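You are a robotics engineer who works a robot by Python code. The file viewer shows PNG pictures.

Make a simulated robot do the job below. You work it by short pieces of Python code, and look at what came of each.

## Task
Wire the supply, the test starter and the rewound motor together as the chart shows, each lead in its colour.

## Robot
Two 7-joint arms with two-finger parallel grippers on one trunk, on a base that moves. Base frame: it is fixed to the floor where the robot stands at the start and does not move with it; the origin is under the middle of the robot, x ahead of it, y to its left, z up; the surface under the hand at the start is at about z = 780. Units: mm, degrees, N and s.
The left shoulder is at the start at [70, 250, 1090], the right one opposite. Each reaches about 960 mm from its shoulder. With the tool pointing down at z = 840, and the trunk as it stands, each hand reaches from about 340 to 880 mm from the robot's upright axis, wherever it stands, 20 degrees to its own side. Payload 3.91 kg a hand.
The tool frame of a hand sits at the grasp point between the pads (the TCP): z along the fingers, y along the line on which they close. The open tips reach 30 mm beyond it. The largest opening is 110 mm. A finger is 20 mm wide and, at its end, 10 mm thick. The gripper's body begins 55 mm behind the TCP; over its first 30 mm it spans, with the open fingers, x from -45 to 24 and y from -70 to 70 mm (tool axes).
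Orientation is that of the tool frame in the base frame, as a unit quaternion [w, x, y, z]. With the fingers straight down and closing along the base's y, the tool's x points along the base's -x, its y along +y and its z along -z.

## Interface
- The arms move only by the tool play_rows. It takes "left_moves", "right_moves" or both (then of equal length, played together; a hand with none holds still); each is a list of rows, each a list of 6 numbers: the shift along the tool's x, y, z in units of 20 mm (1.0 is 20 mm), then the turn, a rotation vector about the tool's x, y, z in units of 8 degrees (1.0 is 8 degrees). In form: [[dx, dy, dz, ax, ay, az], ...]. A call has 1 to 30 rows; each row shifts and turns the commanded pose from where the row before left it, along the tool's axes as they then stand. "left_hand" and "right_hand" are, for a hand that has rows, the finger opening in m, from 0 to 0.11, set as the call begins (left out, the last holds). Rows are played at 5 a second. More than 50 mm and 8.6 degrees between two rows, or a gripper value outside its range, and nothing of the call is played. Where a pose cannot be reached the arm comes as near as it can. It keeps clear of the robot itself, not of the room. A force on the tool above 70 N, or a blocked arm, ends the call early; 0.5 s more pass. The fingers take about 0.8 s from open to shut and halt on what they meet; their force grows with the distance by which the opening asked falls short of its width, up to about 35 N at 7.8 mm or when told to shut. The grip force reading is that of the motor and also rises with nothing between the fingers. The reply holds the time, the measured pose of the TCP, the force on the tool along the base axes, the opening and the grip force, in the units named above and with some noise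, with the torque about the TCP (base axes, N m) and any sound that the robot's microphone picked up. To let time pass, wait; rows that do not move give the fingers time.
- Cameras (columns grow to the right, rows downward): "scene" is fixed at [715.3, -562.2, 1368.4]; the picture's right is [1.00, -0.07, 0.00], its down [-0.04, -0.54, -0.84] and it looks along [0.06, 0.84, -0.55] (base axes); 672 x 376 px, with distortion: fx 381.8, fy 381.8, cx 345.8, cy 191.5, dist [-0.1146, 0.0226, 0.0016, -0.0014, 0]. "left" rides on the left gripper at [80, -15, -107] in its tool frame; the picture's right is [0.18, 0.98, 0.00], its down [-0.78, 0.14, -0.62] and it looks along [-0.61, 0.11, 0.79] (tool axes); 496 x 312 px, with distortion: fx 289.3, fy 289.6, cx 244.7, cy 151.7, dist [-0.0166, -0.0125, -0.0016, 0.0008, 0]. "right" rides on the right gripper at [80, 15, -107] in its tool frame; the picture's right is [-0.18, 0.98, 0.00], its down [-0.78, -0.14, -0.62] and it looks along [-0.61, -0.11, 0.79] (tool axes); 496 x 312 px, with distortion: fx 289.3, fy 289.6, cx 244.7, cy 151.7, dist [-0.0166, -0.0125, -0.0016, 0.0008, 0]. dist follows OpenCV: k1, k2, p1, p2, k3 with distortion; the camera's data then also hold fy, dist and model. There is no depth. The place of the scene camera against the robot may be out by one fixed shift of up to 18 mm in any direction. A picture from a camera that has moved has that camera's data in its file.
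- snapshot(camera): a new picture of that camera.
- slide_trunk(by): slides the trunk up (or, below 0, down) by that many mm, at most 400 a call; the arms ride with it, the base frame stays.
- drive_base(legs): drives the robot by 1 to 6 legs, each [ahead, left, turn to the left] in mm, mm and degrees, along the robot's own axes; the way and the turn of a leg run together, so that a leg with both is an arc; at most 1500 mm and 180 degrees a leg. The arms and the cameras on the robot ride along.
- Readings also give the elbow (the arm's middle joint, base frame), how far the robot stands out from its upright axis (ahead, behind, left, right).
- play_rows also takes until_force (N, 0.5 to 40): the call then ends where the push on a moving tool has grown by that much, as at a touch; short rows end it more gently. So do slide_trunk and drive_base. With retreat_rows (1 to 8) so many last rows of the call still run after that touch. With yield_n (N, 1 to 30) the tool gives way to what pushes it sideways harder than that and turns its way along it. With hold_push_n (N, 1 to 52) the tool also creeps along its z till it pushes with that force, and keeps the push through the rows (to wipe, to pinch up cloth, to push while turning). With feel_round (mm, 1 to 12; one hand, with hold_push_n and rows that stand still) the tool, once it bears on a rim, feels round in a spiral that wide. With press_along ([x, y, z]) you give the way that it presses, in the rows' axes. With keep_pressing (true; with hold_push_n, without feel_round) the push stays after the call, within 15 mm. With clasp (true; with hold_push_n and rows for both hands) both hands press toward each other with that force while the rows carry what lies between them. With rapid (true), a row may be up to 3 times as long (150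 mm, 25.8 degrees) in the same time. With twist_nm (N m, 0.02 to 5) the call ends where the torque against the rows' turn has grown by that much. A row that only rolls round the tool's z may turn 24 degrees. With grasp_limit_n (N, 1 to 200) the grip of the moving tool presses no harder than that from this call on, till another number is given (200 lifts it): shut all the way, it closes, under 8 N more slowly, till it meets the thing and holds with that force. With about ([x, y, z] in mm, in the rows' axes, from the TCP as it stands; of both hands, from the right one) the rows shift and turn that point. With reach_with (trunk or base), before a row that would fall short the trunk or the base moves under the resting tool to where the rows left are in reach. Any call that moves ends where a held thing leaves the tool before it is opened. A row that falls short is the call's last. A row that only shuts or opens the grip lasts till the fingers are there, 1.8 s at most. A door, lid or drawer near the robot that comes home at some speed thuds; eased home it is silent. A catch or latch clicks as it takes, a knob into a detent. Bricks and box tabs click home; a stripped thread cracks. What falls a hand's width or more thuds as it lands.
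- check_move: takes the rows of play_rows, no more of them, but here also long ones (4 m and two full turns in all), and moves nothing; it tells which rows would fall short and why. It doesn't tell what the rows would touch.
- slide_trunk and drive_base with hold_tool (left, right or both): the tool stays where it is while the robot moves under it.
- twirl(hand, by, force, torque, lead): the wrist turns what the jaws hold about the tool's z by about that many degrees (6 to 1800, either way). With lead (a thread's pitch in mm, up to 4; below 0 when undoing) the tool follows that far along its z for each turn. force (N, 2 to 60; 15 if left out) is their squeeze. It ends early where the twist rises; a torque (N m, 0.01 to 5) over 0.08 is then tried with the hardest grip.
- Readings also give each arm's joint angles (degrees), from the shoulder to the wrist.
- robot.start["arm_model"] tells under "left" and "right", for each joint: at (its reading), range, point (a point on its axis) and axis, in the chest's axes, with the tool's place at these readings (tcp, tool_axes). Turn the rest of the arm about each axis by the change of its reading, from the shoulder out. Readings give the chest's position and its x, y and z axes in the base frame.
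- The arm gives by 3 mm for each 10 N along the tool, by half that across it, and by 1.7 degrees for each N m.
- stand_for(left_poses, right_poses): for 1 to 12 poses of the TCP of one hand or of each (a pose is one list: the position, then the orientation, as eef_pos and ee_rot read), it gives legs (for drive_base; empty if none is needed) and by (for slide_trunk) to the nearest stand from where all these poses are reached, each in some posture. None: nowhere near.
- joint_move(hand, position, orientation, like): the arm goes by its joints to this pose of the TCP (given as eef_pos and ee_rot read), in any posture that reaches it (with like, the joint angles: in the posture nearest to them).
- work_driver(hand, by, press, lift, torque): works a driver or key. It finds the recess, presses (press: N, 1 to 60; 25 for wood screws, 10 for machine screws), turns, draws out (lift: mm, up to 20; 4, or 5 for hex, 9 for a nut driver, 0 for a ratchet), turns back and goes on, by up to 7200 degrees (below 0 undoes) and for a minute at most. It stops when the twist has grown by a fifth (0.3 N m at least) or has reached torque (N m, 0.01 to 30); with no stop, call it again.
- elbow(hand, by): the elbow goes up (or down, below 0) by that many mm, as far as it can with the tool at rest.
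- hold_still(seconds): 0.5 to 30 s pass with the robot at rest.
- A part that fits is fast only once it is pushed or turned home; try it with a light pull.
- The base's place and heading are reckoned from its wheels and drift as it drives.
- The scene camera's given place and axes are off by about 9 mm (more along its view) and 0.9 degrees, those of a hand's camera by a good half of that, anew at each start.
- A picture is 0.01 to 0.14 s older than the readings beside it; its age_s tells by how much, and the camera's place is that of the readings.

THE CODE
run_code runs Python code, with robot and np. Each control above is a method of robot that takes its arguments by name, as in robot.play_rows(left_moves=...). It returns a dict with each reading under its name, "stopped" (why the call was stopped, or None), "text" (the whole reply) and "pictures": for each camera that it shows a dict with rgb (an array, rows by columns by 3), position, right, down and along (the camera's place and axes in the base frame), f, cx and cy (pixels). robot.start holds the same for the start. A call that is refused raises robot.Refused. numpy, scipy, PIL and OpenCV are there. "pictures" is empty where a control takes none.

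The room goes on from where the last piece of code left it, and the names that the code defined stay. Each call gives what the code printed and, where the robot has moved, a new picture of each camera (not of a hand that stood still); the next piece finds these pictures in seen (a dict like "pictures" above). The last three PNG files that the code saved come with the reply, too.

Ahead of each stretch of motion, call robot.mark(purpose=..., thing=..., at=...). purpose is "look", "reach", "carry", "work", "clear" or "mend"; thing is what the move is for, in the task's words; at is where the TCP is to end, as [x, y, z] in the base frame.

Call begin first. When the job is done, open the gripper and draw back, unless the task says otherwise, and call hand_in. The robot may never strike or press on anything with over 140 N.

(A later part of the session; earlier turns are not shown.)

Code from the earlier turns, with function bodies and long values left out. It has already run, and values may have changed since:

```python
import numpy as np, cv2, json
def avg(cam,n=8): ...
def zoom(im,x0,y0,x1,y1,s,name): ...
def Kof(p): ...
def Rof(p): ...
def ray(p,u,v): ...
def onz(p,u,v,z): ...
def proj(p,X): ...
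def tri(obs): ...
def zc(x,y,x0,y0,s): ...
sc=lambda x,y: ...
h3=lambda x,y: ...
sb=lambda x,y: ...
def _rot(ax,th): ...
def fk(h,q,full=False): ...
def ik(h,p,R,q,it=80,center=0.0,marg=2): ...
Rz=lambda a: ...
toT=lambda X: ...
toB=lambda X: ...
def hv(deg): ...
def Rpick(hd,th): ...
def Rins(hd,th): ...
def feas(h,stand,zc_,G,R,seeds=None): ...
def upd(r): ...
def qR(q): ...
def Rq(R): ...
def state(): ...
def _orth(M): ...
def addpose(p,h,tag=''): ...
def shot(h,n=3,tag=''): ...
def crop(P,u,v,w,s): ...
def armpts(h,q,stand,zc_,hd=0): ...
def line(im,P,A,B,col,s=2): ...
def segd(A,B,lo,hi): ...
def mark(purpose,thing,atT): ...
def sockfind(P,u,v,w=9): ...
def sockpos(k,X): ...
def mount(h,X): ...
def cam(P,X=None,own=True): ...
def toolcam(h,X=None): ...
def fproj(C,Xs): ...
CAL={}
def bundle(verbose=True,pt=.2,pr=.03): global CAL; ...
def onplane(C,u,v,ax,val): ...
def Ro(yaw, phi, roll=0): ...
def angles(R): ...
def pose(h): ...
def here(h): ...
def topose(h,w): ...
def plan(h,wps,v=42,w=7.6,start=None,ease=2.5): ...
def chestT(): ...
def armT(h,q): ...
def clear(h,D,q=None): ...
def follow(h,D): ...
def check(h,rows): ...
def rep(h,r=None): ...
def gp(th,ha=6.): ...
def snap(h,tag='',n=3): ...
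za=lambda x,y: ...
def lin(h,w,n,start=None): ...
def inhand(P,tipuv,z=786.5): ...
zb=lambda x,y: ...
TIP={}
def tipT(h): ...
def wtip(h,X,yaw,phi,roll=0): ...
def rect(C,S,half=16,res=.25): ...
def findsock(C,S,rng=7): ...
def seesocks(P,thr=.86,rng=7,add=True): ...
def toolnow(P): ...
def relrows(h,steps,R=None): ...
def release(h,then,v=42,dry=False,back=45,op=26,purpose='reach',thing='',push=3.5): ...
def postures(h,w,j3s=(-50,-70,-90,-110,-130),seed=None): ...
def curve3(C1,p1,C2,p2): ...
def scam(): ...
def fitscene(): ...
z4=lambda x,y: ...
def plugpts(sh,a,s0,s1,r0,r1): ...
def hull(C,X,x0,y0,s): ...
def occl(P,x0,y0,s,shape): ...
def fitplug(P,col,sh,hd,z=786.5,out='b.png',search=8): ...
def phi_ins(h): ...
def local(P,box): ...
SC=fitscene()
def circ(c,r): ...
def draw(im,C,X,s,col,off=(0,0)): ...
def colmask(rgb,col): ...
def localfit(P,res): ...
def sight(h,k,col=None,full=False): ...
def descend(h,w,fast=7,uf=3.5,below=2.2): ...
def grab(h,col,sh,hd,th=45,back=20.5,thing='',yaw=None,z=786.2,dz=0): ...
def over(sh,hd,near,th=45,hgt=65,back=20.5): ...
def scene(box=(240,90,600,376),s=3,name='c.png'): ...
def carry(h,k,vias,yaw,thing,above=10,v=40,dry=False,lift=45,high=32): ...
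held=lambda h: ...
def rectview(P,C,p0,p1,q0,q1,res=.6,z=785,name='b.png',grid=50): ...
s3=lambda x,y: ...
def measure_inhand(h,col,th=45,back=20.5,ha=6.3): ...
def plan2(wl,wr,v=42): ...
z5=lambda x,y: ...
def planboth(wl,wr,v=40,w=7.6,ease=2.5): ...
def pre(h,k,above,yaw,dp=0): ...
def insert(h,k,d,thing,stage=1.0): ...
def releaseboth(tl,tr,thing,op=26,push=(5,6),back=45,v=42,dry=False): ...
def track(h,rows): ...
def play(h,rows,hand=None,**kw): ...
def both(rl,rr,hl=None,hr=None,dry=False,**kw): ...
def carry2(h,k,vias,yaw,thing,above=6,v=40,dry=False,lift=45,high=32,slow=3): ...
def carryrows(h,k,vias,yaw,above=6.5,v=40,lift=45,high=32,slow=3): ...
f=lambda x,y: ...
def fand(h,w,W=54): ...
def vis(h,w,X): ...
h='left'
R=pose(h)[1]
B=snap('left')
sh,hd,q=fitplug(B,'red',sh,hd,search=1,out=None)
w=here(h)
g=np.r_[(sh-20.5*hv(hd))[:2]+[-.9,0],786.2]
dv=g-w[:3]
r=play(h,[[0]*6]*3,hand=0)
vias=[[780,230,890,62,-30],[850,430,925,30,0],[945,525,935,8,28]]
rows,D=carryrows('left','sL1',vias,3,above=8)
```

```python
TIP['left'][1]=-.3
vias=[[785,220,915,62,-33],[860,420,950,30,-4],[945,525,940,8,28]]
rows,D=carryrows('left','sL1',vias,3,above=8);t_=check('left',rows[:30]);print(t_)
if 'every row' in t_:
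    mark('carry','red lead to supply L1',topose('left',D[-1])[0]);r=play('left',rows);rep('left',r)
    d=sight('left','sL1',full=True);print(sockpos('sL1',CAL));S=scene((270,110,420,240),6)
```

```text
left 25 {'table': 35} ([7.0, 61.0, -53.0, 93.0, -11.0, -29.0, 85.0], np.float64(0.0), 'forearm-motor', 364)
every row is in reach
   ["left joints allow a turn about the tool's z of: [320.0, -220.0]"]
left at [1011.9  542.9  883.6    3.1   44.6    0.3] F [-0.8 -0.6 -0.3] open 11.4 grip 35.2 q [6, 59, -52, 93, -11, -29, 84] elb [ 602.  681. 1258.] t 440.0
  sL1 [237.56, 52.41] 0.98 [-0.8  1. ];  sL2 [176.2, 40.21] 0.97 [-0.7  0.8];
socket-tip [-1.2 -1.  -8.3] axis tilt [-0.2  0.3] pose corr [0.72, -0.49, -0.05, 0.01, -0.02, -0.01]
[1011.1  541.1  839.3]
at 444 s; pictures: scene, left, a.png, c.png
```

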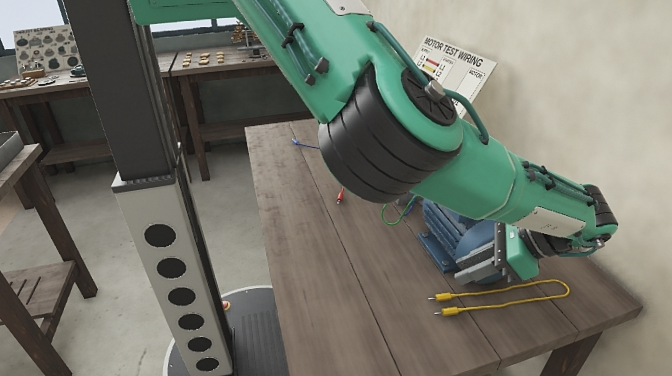

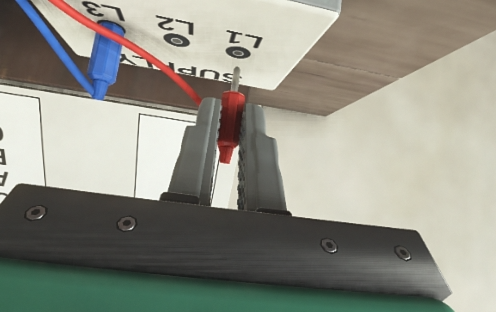

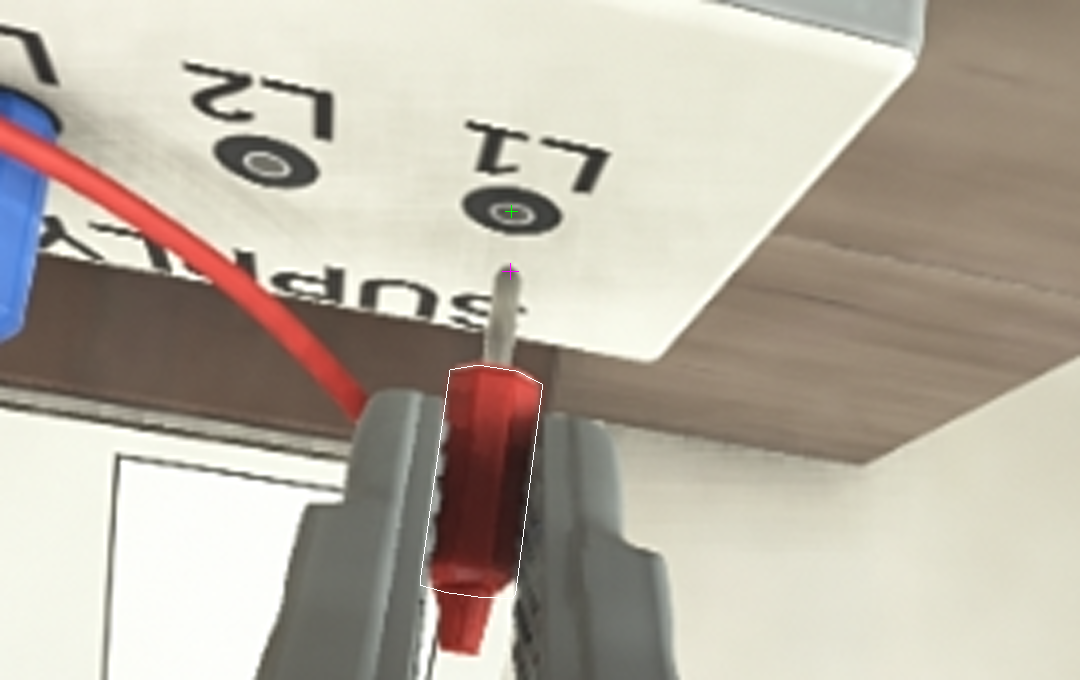

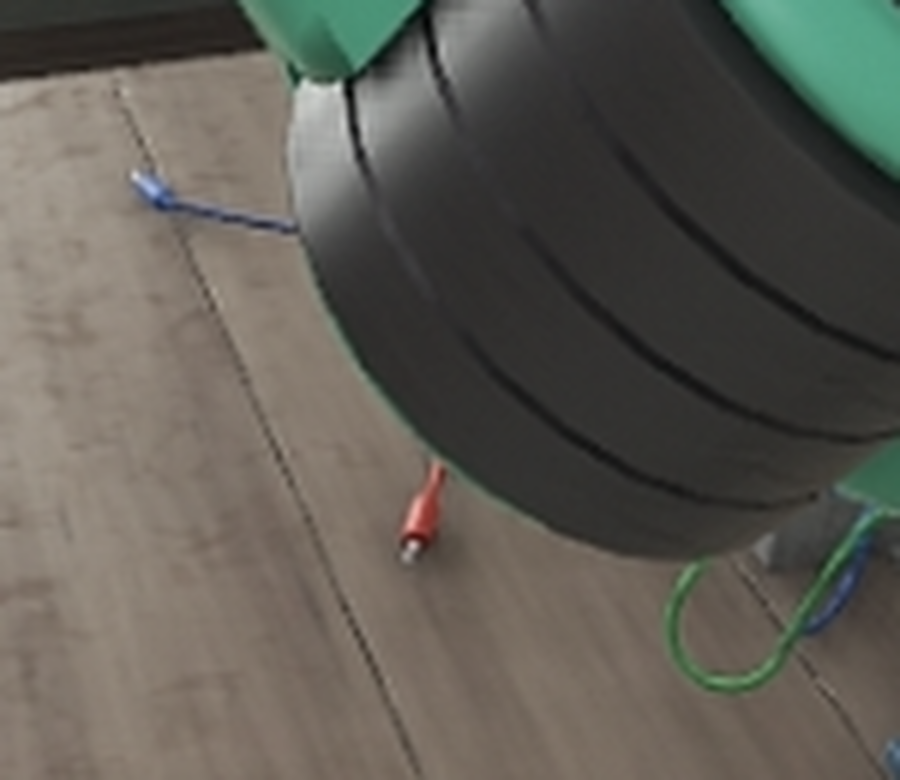

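```python
TIP['left']=TIP['left']+pose('left')[1].T@np.array([.5,0,-.3])
ok=insert('left','sL1',(d+[-.5,0,.3])*[.7,.7,1],'red plug into supply L1',stage=.5)
```

```text
sL1 [236.35, 59.02] 0.97 [-0.6  1. ];  sL2 [174.72, 47.0] 0.97 [-0.5  1.1];
rms 0.02 socket-tip [-2.1 -1.2 -3.8] axis tilt [-0.2  0.3] pose corr [0.13, -0.99, 0.2, -0.01, -0.01, -0.02]
 started [ 1.1 -1.9 -5.6] F [0.1 0.3 3.6] False
   ["left joints allow a turn about the tool's z of: [320.0, -230.0]", 'heard: snap']
left at [1010.1  541.3  859.9    3.1   45.5    0.5] F [-3.4  2.8 19.2] open 11.4 grip 34.8 q [4, 56, -50, 88, -16, -27, 85] elb [ 599.  665. 1237.] t 451.4
  sL2 [171.4, 83.37] 0.96 [-0.5  0.1];
rms 0.0 socket-tip [ 0.1 -0.2 15.7] axis tilt [0.6 0.6] pose corr [0.04, -0.05, 0.13, -0.0, -0.0, -0.0]
SEATED depth 15.7 snap True
at 452 s; pictures: scene, left, a.png
```

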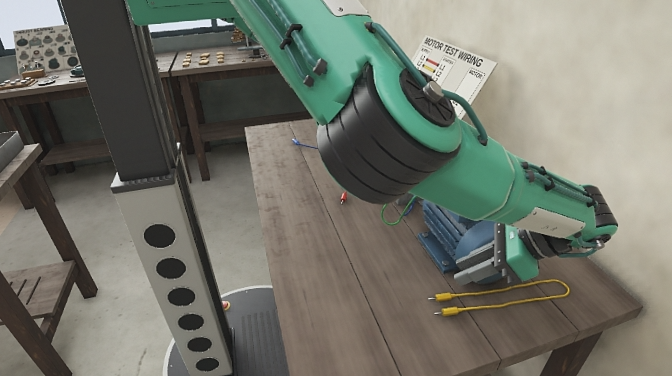

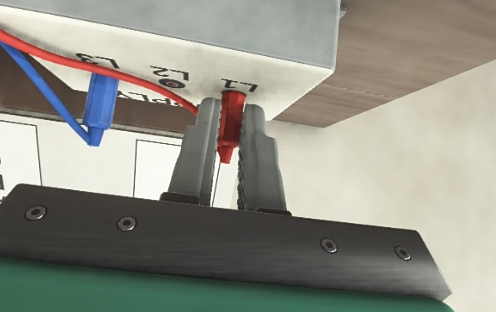

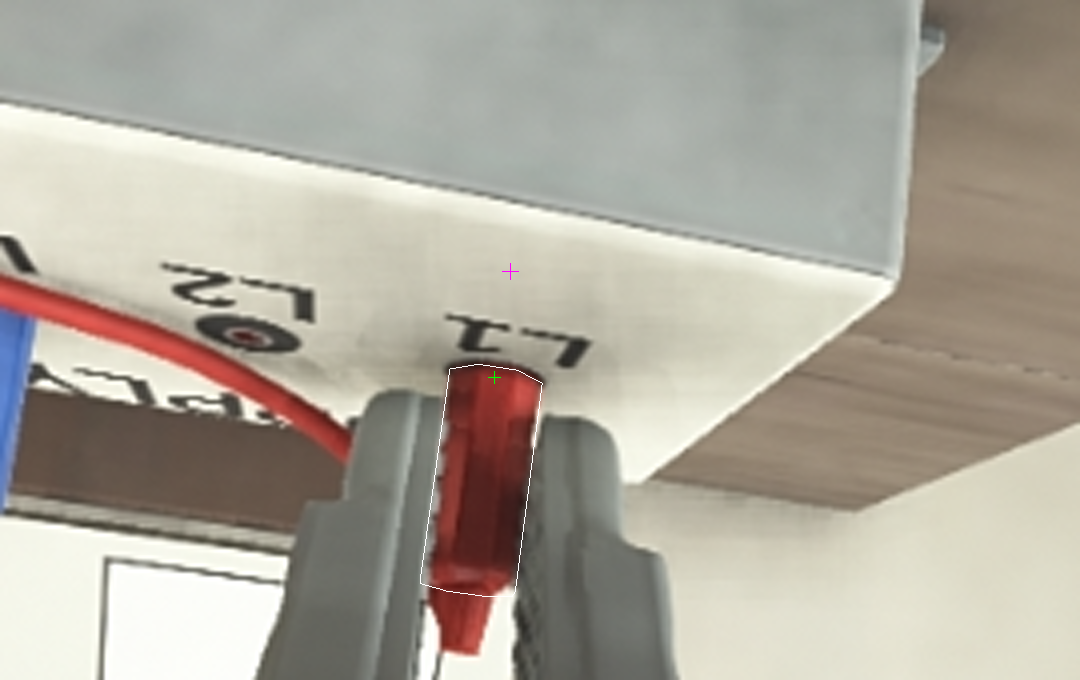

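```python
X=[[880,400,785],[900,300,785],[850,440,785],[1011,506,840],[960,430,820]]
for w in ([870,520,960,-35,3],[860,520,960,-50,5],[880,520,970,-25,10]):print(w,vis('left',w,X))
r=release('left',[[865,520,955,-42,4]],push=5.5,op=24,thing=('red plug in supply L1','blue supply lead, second plug'))
B=snap('left');rectview(B,cam(B),720,1080,200,620,.45,name='a.png');
```

```text
[870, 520, 960, -35, 3] [[147, 79], [93, 122], [160, 41], [278, 161], [201, 140]]
[860, 520, 960, -50, 5] [[174, 98], [138, 146], [177, 60], [313, 150], [235, 144]]
[880, 520, 970, -25, 10] [[133, 29], [69, 65], [154, -11], [257, 134], [184, 102]]
12 {} ([26.0, 77.0, -71.0, 113.0, 58.0, -52.0, 1.0], np.float64(0.0), 'forearm-motor', 610) every row is in reach
   ["left joints allow a turn about the tool's z of: [170.0, -170.0]"]
left at [866.6 521.5 949.4 -42.2   3.8  -0.5] F [ 0.3 -0.7  0.8] open 24.4 grip 0.1 q [26, 77, -71, 112, 58, -52, 2] elb [ 623.  729. 1381.] t 458.9
at 459 s; pictures: scene, left, a.png
```

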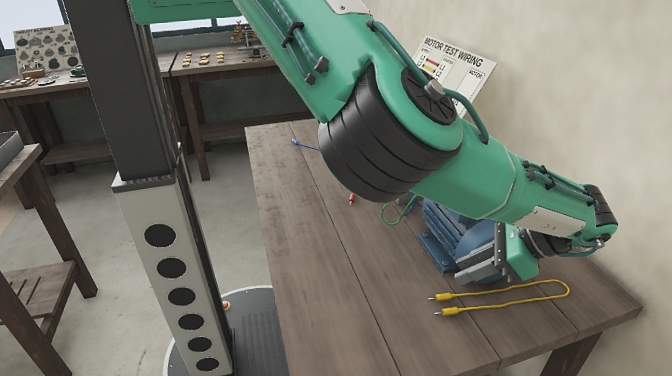

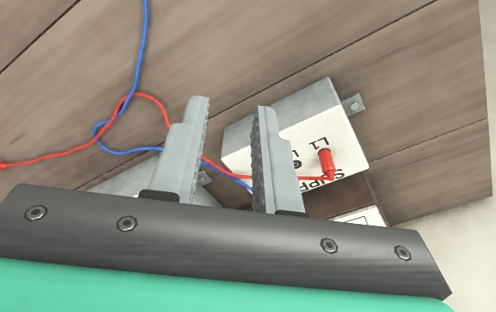

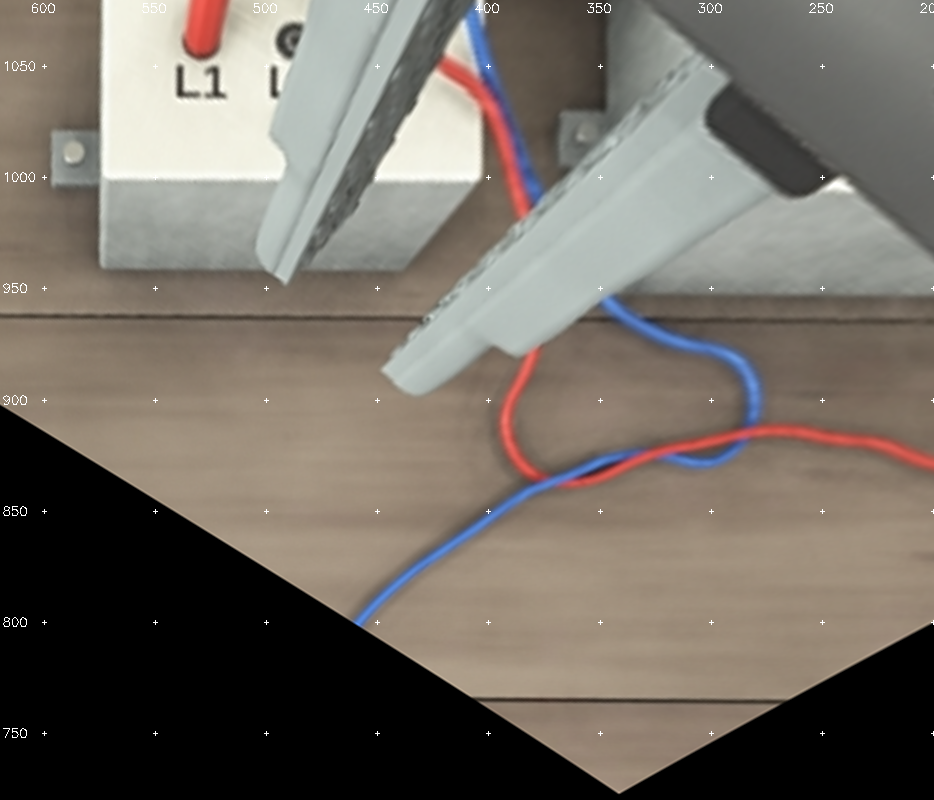

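```python
sh,hd=np.array([742,530,786.5]),107.
w=over(sh,hd,-70,hgt=55);rows,D=plan('left',[[790,512,895,-62,-27],w]);t_=check('left',rows);print(len(rows),clear('left',D),follow('left',D),t_)
if 'every row' in t_:
    mark('reach','blue supply lead, second plug',topose('left',w)[0]);r=play('left',rows);rep('left',r)
    B=snap('left');sh,hd,q=fitplug(B,'blue',sh,hd,search=8)
```

```text
10 {} ([25.0, 50.0, -90.0, 100.0, 30.0, -99.0, -2.0], np.float64(0.0), 'forearm-motor', 464) every row is in reach
   ["left joints allow a turn about the tool's z of: [190.0, -250.0]"]
left at [747.4 505.4 841.1 -73.1 -44.9   0.1] F [-0.1 -0.8 -0.9] open 24.4 grip 0.0 q [26, 49, -92, 99, 31, -99, -1] elb [ 691.  636. 1228.] t 462.5
plug shoulder [751.2 526.2 786.5] heading 104.8 fit 0.93
at 463 s; pictures: scene, left, b.png
```

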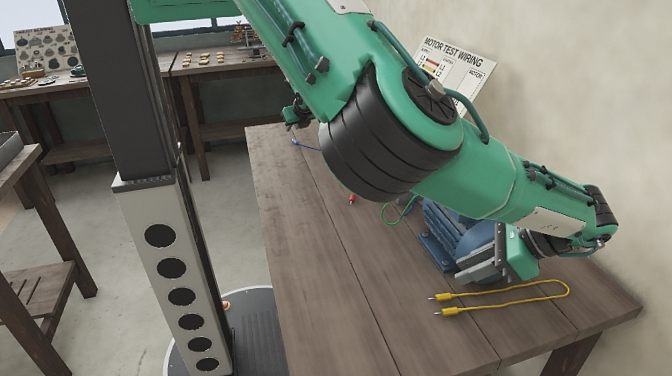

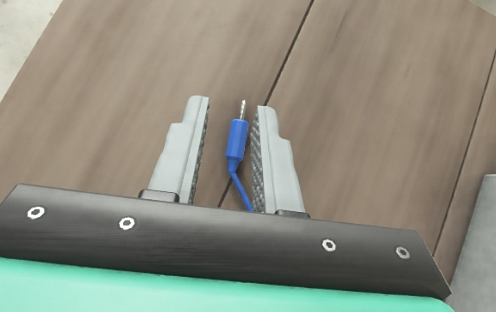

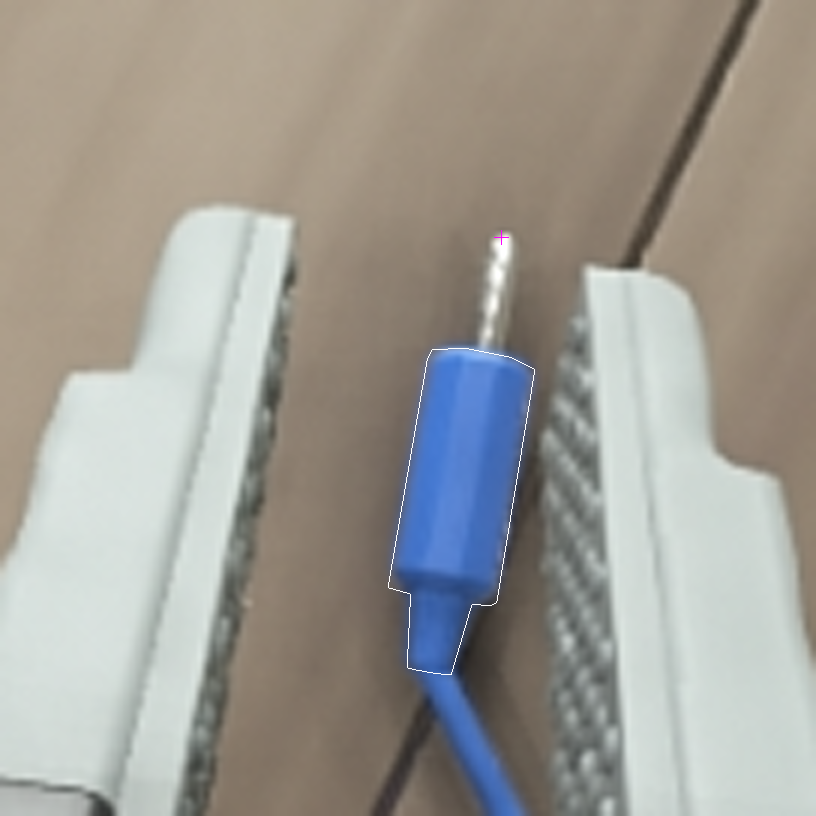

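```python
P=grab('left','blue',sh,hd,thing='blue supply lead, second plug')
if P is not None and held('left'):
    TIP['left'][1]=-.3
    vias=[[790,400,905,-52,-26],[905,275,940,-18,20]]
    rows,D=carryrows('left','L3',vias,-6,above=7.5);t_=check('left',rows[:30]);print(t_)
    if 'every row' in t_:
        mark('carry','blue lead to starter L3',topose('left',D[-1])[0]);r=play('left',rows);rep('left',r)
        d=sight('left','L3');S=scene((270,110,420,240),6)
```

```text
touch [757.1 509.2 786.7 -75.  -45.1   0. ] [-0.5 -0.4  1. ]
   ["left joints allow a turn about the tool's z of: [190.0, -240.0]"]
left at [759.2 507.6 786.7 -75.1 -45.2  -0.2] F [0.  0.6 1.8] open 11.3 grip 34.8 q [25, 44, -92, 88, 28, -93, -4] elb [ 693.  608. 1203.] t 466.3
plug shoulder [753.3 526.2 786.8] heading 106.0 fit 0.94
tip in tool [19.5 -1.2 50.7] nominal [20.2  0.  51.4] axis [0.705, -0.019, 0.709] opening 11.3
left 23 {'table': 35} ([9.0, 36.0, -60.0, 104.0, -17.0, -54.0, 70.0], np.float64(0.0), 'forearm-motor', 368)
every row is in reach
   ["left joints allow a turn about the tool's z of: [310.0, -160.0]"]
left at [983.1 250.6 894.   -6.   45.   -0.2] F [ 1.2 -0.3 -0.7] open 11.2 grip 35.1 q [8, 35, -59, 102, -18, -53, 71] elb [ 626.  562. 1146.] t 471.5
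  L1 [355.15, 72.33] 0.98 [1.8 0.1];  L2 [297.06, 64.33] 0.98 [ 1.8 -0.3];  L3 [238.38, 56.38] 0.98 [ 1.8 -0.7];
rms 0.03 socket-tip [ 2.  -0.2 -8.2] axis tilt [ 0.1 -0.2] pose corr [0.13, 0.57, -0.92, 0.02, 0.01, -0.0]
at 472 s; pictures: scene, left, b.png, a.png, c.png
```

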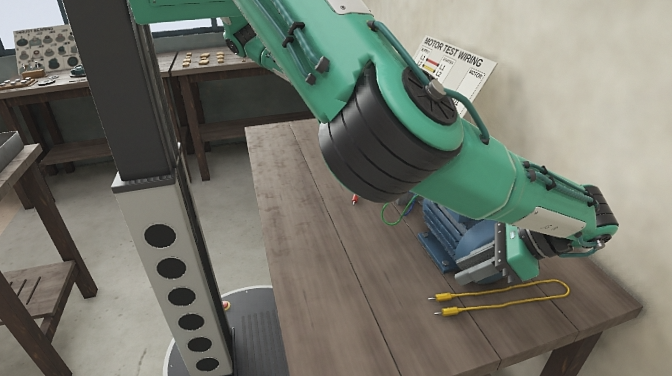

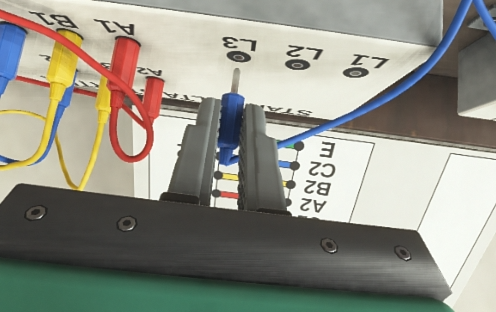

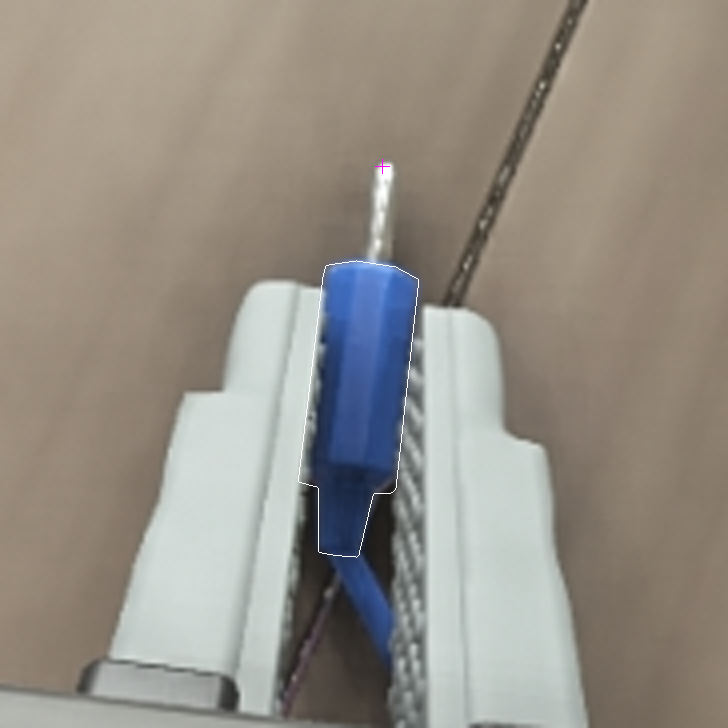

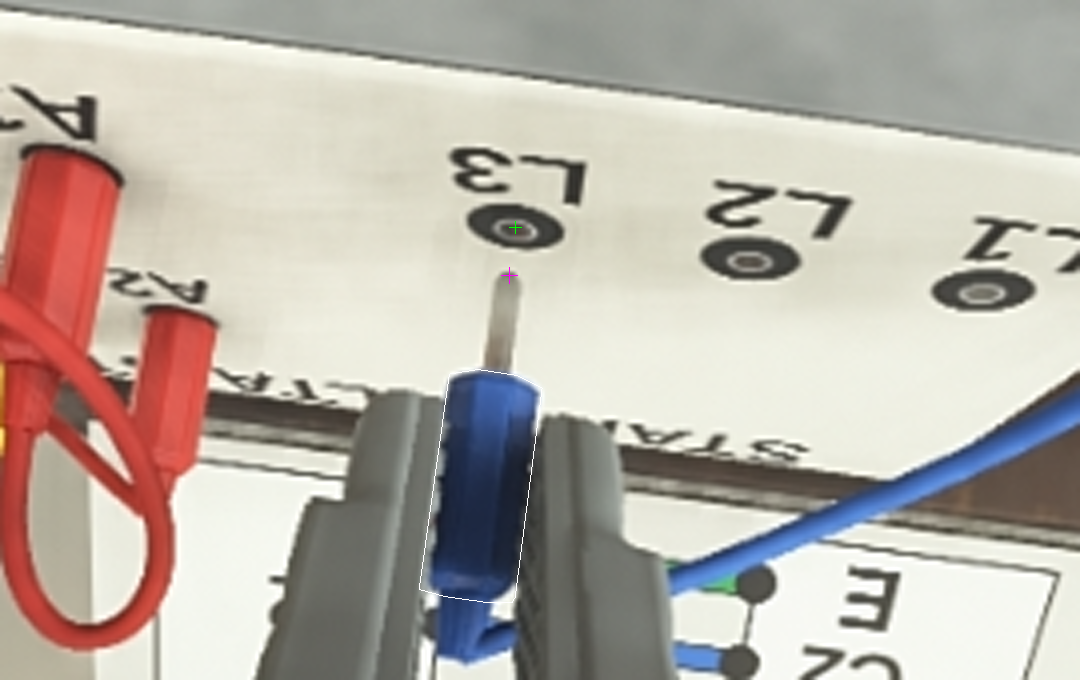

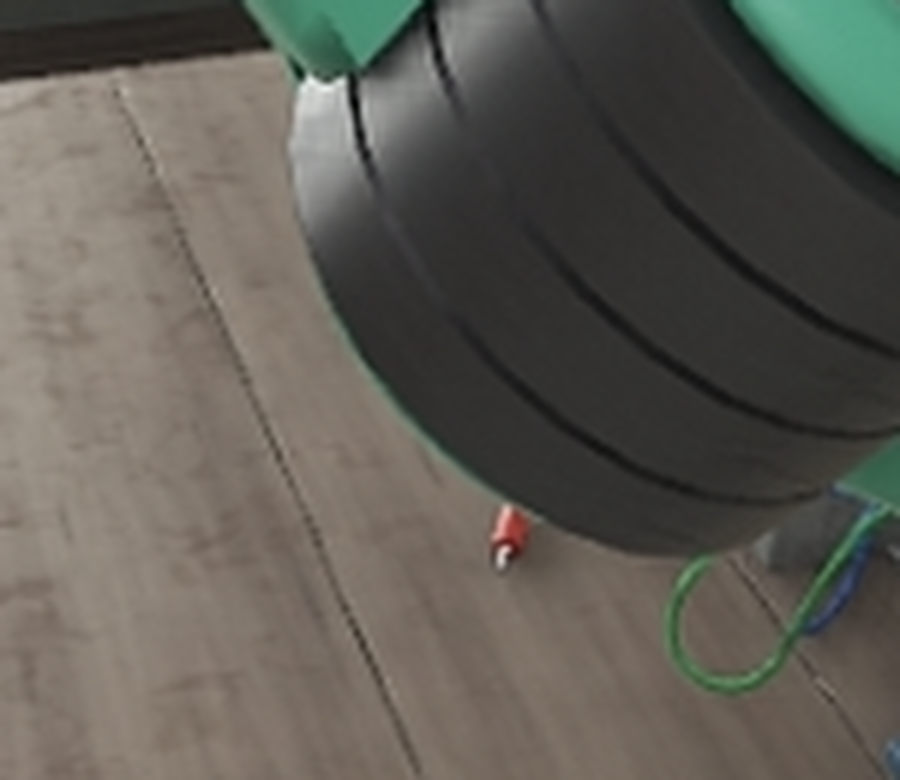

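```python
ok=insert('left','L3',d*[.8,.8,1],'blue plug into starter L3',stage=.5)
S=avg('scene',4);zoom(S['rgb'],335,180,375,215,24,'c.png')
```

```text
L1 [355.2, 79.42] 0.97 [-1.3 -0.2];  L2 [296.33, 71.32] 0.98 [-1.5 -0.2];  L3 [236.92, 63.31] 0.93 [-1.6 -0.1];
rms 0.04 socket-tip [ 0.5 -0.4 -3.2] axis tilt [ 0.1 -0.1] pose corr [0.83, 0.14, 0.31, -0.07, -0.03, 0.02]
 started [-0.7 -0.8 -7.7] F [-1.5  1.3  2.8] False
   ["left joints allow a turn about the tool's z of: [310.0, -160.0]", 'heard: snap']
left at [983.  251.9 869.4  -5.7  45.9   0.2] F [-4.1  7.1 23. ] open 11.2 grip 34.7 q [7, 33, -59, 98, -22, -50, 73] elb [ 619.  551. 1136.] t 475.2
  L1 [352.95, 111.01] 0.96 [-0.9  1. ];  L2 [293.43, 103.17] 0.96 [-0.9  0.9];
rms 0.04 socket-tip [ 0.9  0.  15.4] axis tilt [1.1 0.1] pose corr [0.81, -0.92, 0.03, -0.02, -0.01, -0.04]
SEATED depth 15.4 snap True
at 475 s; pictures: scene, left, a.png, c.png
```

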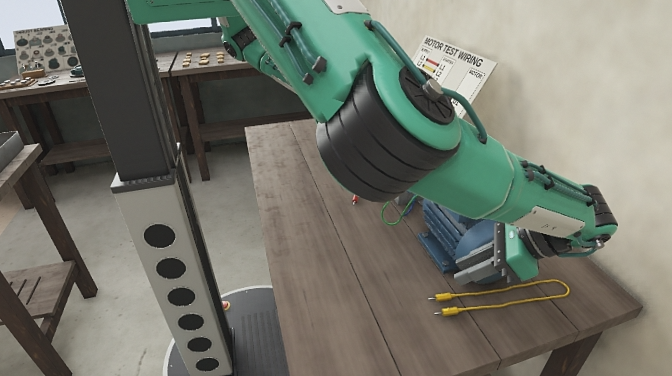

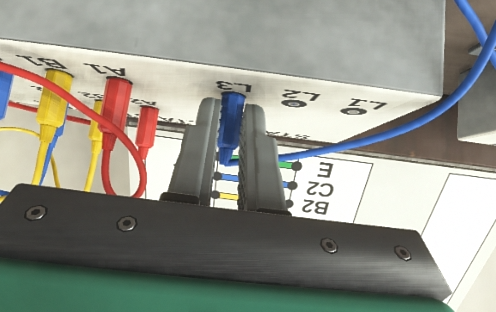

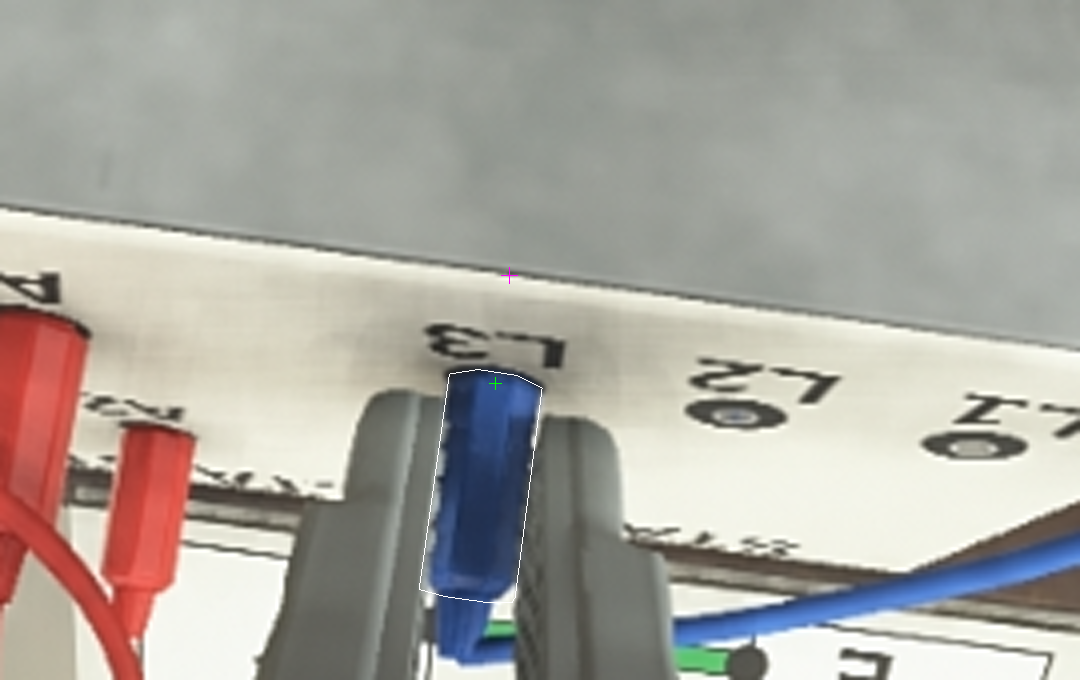

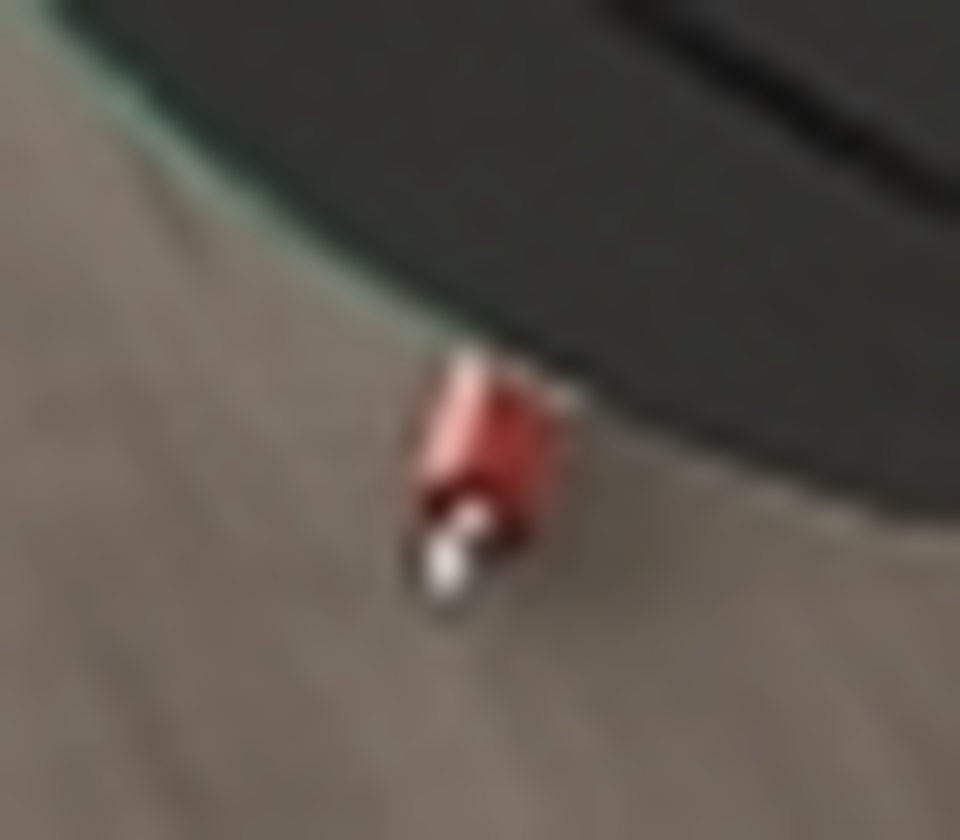

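```python
t=onz(SC,353.1,204.4,786.5);s0=onz(SC,354.5,201.2,786.5);hd=np.degrees(np.arctan2(*(t-s0)[1::-1]));print(t,s0,hd)
sh,hd=s0,-118.
g=np.r_[(sh-20.5*hv(hd))[:2],786.2,75,-45,0];print(clear('left',[g]))
then=[[885,205,965,25,10],[850,135,895,62,-32],g+[-1,3,60,0,0,0]]
release('left',then,dry=True,push=6.5)
```

```text
[834.   74.8 786.5] [842.2  88.1 786.5] -121.62197664623243
{'starter': 12, 'table': 35}
20 {'starter': 36} ([-6.0, 0.0, -13.0, 88.0, 44.0, -85.0, 83.0], np.float64(0.0), 'forearm-motor', 328) every row is in reach
at 475 s; pictures: scene
```

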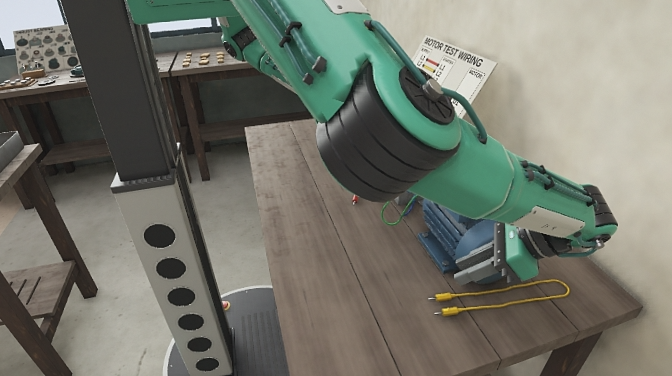

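```python
g[3]=78;then=[[885,205,965,25,10],[850,135,895,64,-32],g+[-1,3,58,0,0,0]]
r=release('left',then,push=6.5,op=28,thing=('blue plug in starter L3','red supply lead, second plug'))
B=snap('left');sh,hd,q=fitplug(B,'red',sh,hd,search=6)
```

```text
20 {'starter': 37} ([-8.0, -0.0, -12.0, 89.0, 44.0, -83.0, 85.0], np.float64(0.0), 'forearm-motor', 330) every row is in reach
   ["left joints allow a turn about the tool's z of: [280.0, -60.0]"]
left at [851.7 108.7 836.4  77.8 -45.5   0.9] F [-0.2  1.3  0. ] open 28.3 grip 0.1 q [-7, 0, -13, 87, 45, -82, 84] elb [ 533.  342. 1077.] t 480.9
plug shoulder [841.   92.8 786.5] heading -116.0 fit 0.94
at 481 s; pictures: scene, left, b.png
```

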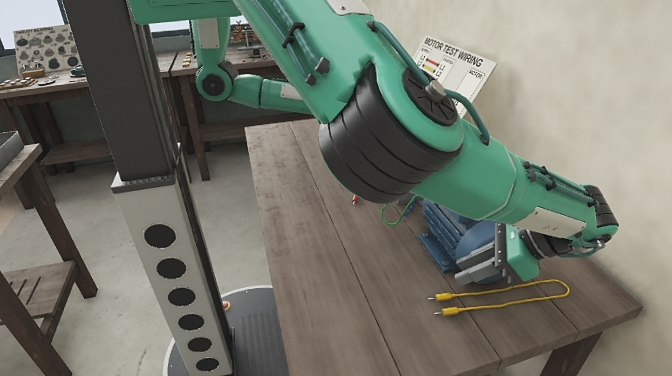

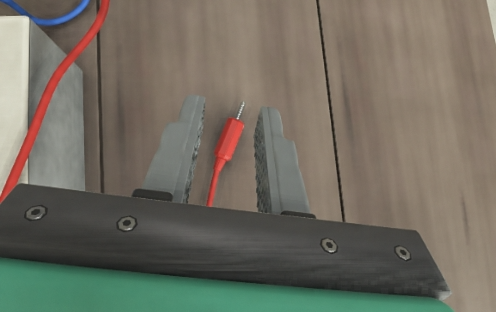

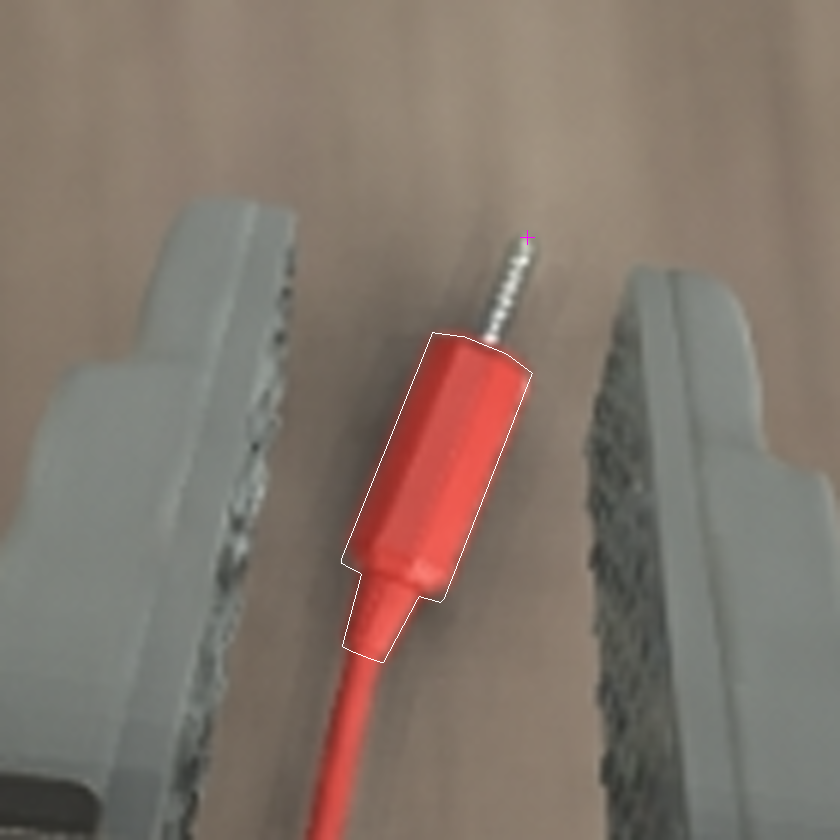

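```python
P=grab('left','red',sh,hd,thing='red supply lead, second plug',yaw=76)
def frontrows(h,k,vias,yaw,above=9,v=38,lift=45,run=34):
    w=here(h);S=sockpos(k,CAL);ph=phi_ins(h);a=hv(yaw)
    wps=([w+[0,0,lift,0,0,0]] if lift else [])+vias+[wtip(h,S-run*a+[0,0,above+7],yaw,ph),wtip(h,S-11*a+[0,0,above+3],yaw,ph)]
    rows,D=plan(h,wps,v=v);r2,D2=lin(h,wtip(h,S+[0,0,above],yaw,ph),4,start=D[-1]);rows=rows+r2
    print(h,len(rows),clear(h,D),follow(h,D));return rows,np.r_[D,D2]
if P is not None and held('left'):
    TIP['left'][1]=-.3
    rows,D=frontrows('left','L1',[[835,215,895,48,-15],[880,305,910,14,26]],0);t_=check('left',rows[:30]);print(t_)
    print([(np.round(w[:3]).tolist(),round((topose('left',w)[0]+topose('left',w)[1]@TIP['left'])[2])) for w in D[-10:]])
```

```text
no touch [850.6 110.8 788.1  75.9 -44.9  -0. ] [-0.1 -1.3  0.3]
   ["left joints allow a turn about the tool's z of: [260.0, -60.0]"]
left at [849.9 111.2 786.1  75.8 -45.    0.1] F [-0.9  0.3  1.2] open 11.5 grip 34.7 q [-5, 0, -13, 77, 45, -77, 77] elb [ 552.  343. 1076.] t 484.6
plug shoulder [845.4  91.8 786.2] heading 255.4 fit 0.82
tip in tool [19.9 -0.2 51. ] nominal [20.2  0.  51.4] axis [0.707, 0.006, 0.707] opening 11.5
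left 24 {'starter': 15, 'table': 35} ([-1.0, 38.0, -46.0, 105.0, -18.0, -51.0, 68.0], np.float64(0.0), 'forearm-motor', 329)
every row is in reach
[([894.0, 311.0, 909.0], 874), ([912.0, 315.0, 907.0], 871), ([941.0, 319.0, 903.0], 867), ([965.0, 319.0, 899.0], 863), ([975.0, 319.0, 897.0], 861), ([975.0, 319.0, 897.0], 861), ([977.0, 319.0, 897.0], 861), ([980.0, 319.0, 896.0], 860), ([983.0, 319.0, 895.0], 859), ([986.0, 319.0, 894.0], 858)]
at 485 s; pictures: scene, left, b.png
```

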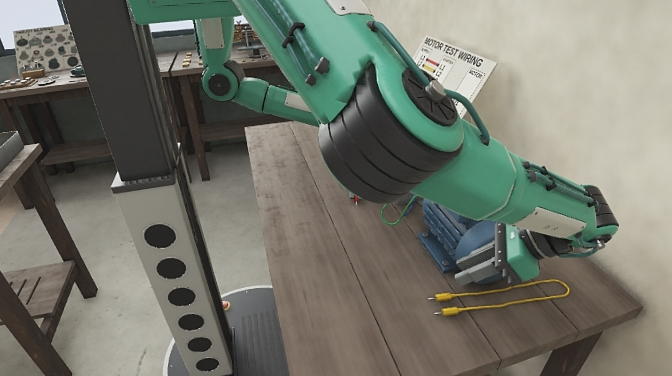

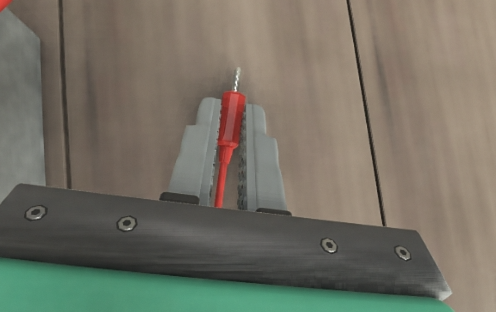

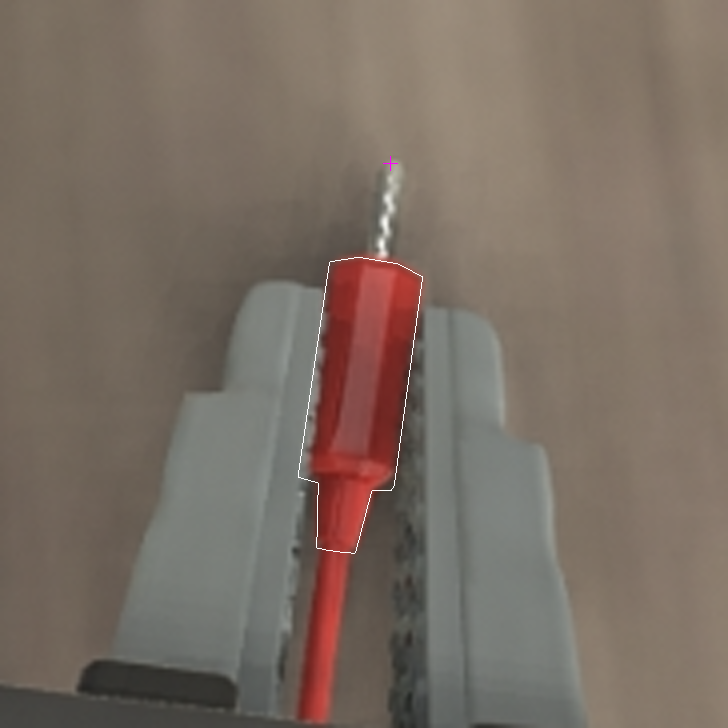

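```python
mark('carry','red lead to starter L1',topose('left',D[-1])[0]);r=play('left',rows);rep('left',r)
d=sight('left','L1')
```

```text
["left joints allow a turn about the tool's z of: [310.0, -150.0]"]
left at [986.  318.6 893.8   0.   44.7   0.2] F [-0.3  0.2  0.5] open 11.4 grip 35.3 q [0, 37, -47, 104, -17, -51, 68] elb [ 585.  576. 1151.] t 490.0
  L1 [240.24, 51.33] 0.96 [-2.7  0. ];  L2 [179.62, 40.48] 0.97 [-2.8  0.5];  sL2 [486.65, 100.05] 0.77 [-2.7 -2.6];
rms 0.02 socket-tip [-0.8  0.5 -9.4] axis tilt [-0.2  0.2] pose corr [0.58, -0.11, 1.04, -0.03, -0.03, 0.02]
at 490 s; pictures: scene, left, a.png
```

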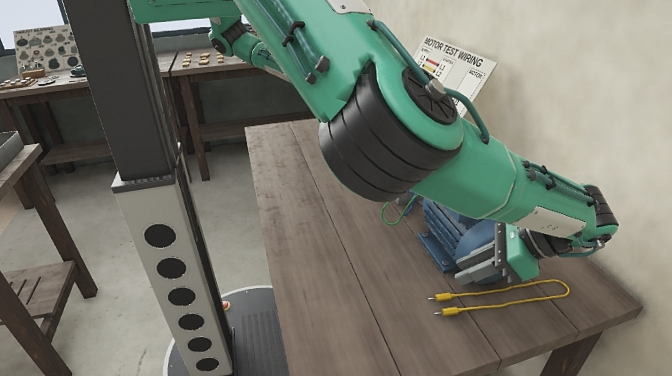

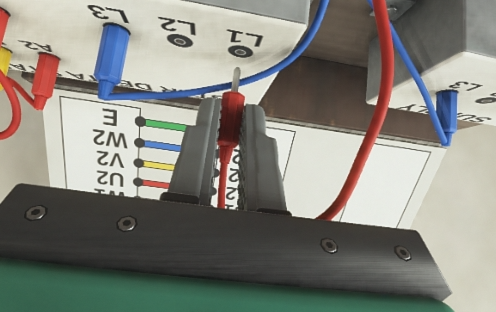

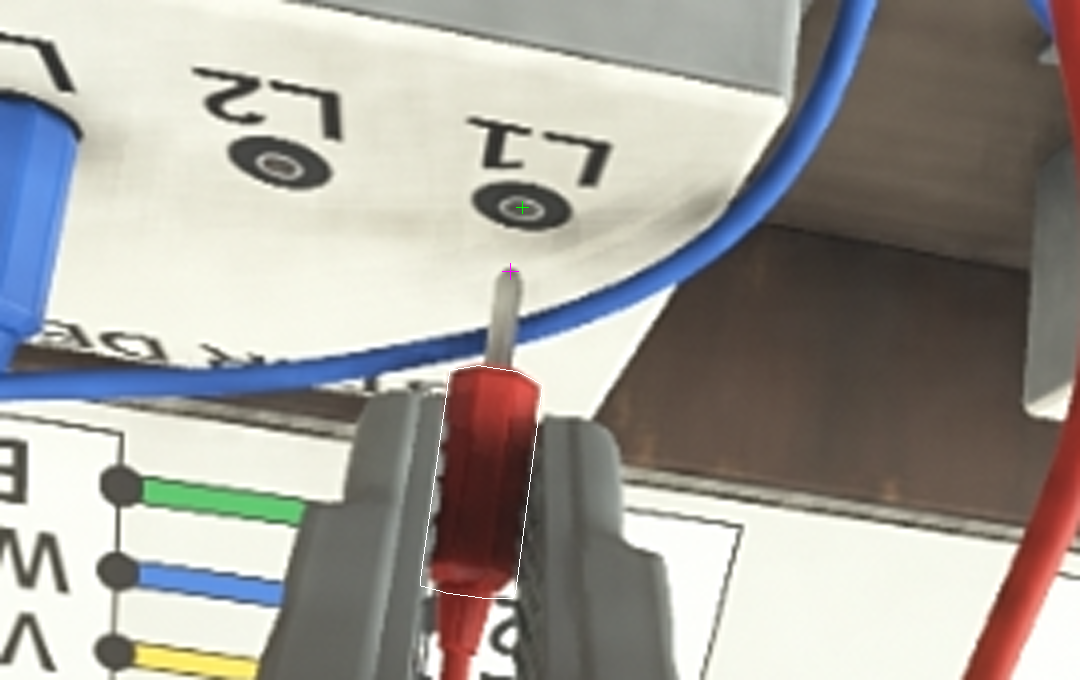

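```python
B=snap('left');res=seesocks(B);localfit(B,res);C=cam(B)
Bv=avg('left',8);zoom(Bv['rgb'],90,10,340,120,5,'a.png')
f=lambda x,y:(110+(x+.5)/4-.5,(y+.5)/4-.5)
for xy in((760,190),(700,250),(620,300),(505,338),(300,372),(100,385)):
    print(xy,[onz(C,*f(*xy),z).round(0).tolist() for z in(852,857,862,867,872,880,886)])
im=Bv['rgb'].astype(float);bl=im[...,2]-im[...,0]
for u in(120,140,160,180,200,215,250,265,280):
    col=bl[55:108,u];m=np.percentile(col,100);wd=np.clip(col/m,0,1);print(u,round(wd[wd>.12].sum(),2),55+np.argmax(col))
```

```text
L1 [240.24, 51.33] 0.96 [-2.7  0. ];  L2 [179.61, 40.48] 0.97 [-2.8  0.5];  sL2 [486.65, 100.05] 0.77 [-2.7 -2.6];
(760, 190) [[965.0, 347.0, 852.0], [956.0, 345.0, 857.0], [947.0, 342.0, 862.0], [938.0, 340.0, 867.0], [929.0, 337.0, 872.0], [914.0, 333.0, 880.0], [903.0, 330.0, 886.0]]
(700, 250) [[984.0, 345.0, 852.0], [973.0, 342.0, 857.0], [963.0, 340.0, 862.0], [953.0, 338.0, 867.0], [943.0, 335.0, 872.0], [926.0, 332.0, 880.0], [914.0, 329.0, 886.0]]
(620, 300) [[1006.0, 337.0, 852.0], [994.0, 336.0, 857.0], [982.0, 334.0, 862.0], [970.0, 332.0, 867.0], [959.0, 330.0, 872.0], [940.0, 327.0, 880.0], [926.0, 325.0, 886.0]]
(505, 338) [[1031.0, 321.0, 852.0], [1018.0, 321.0, 857.0], [1004.0, 320.0, 862.0], [991.0, 319.0, 867.0], [977.0, 318.0, 872.0], [956.0, 317.0, 880.0], [939.0, 316.0, 886.0]]
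(300, 372) [[1070.0, 282.0, 852.0], [1054.0, 284.0, 857.0], [1038.0, 286.0, 862.0], [1022.0, 287.0, 867.0], [1006.0, 289.0, 872.0], [980.0, 292.0, 880.0], [961.0, 295.0, 886.0]]
(100, 385) [[1104.0, 232.0, 852.0], [1086.0, 238.0, 857.0], [1068.0, 243.0, 862.0], [1049.0, 248.0, 867.0], [1031.0, 253.0, 872.0], [1001.0, 262.0, 880.0], [979.0, 268.0, 886.0]]
120 28.81 59
140 6.1 96
160 6.18 95
180 5.88 94
200 5.85 91
215 5.07 87
250 5.59 80
265 6.04 74
280 6.59 67
at 490 s; pictures: a.png
```

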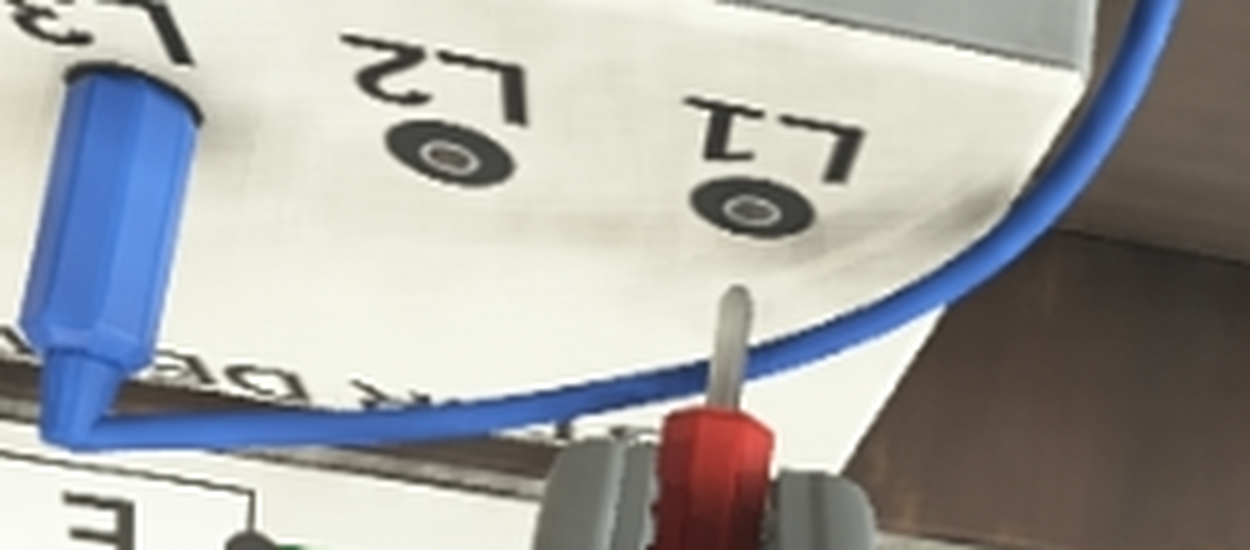

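```python
h='left';R=pose(h)[1];mark('work','blue lead, push it back off starter L1',pose(h)[0]+[25,0,0])
r=play(h,relrows(h,[[7,0,0],[11,0,0],[8,0,0],[0,0,0],[-9,0,0],[-9,0,-.5],[-4.5,.2,-1],[-2.5,.2,-1],[-1.6,0,-.5]],R));rep(h,r)
d=sight('left','L1')
```

```text
["left joints allow a turn about the tool's z of: [310.0, -150.0]"]
left at [984.8 319.5 893.2  -0.   44.9   0.2] F [ 0.3  0.4 -1. ] open 11.4 grip 34.5 q [0, 37, -47, 104, -18, -51, 68] elb [ 581.  578. 1149.] t 492.0
  L1 [238.25, 55.31] 0.97 [0.2 0.3];  L2 [177.91, 44.64] 0.97 [0.1 0.1];  sL2 [483.93, 102.92] 0.9 [0.8 0.4];
rms 0.06 socket-tip [ 1.  -0.3 -7.7] axis tilt [-0.1  0.2] pose corr [-0.08, -0.22, -0.06, -0.02, 0.01, 0.12]
at 492 s; pictures: scene, a.png
```

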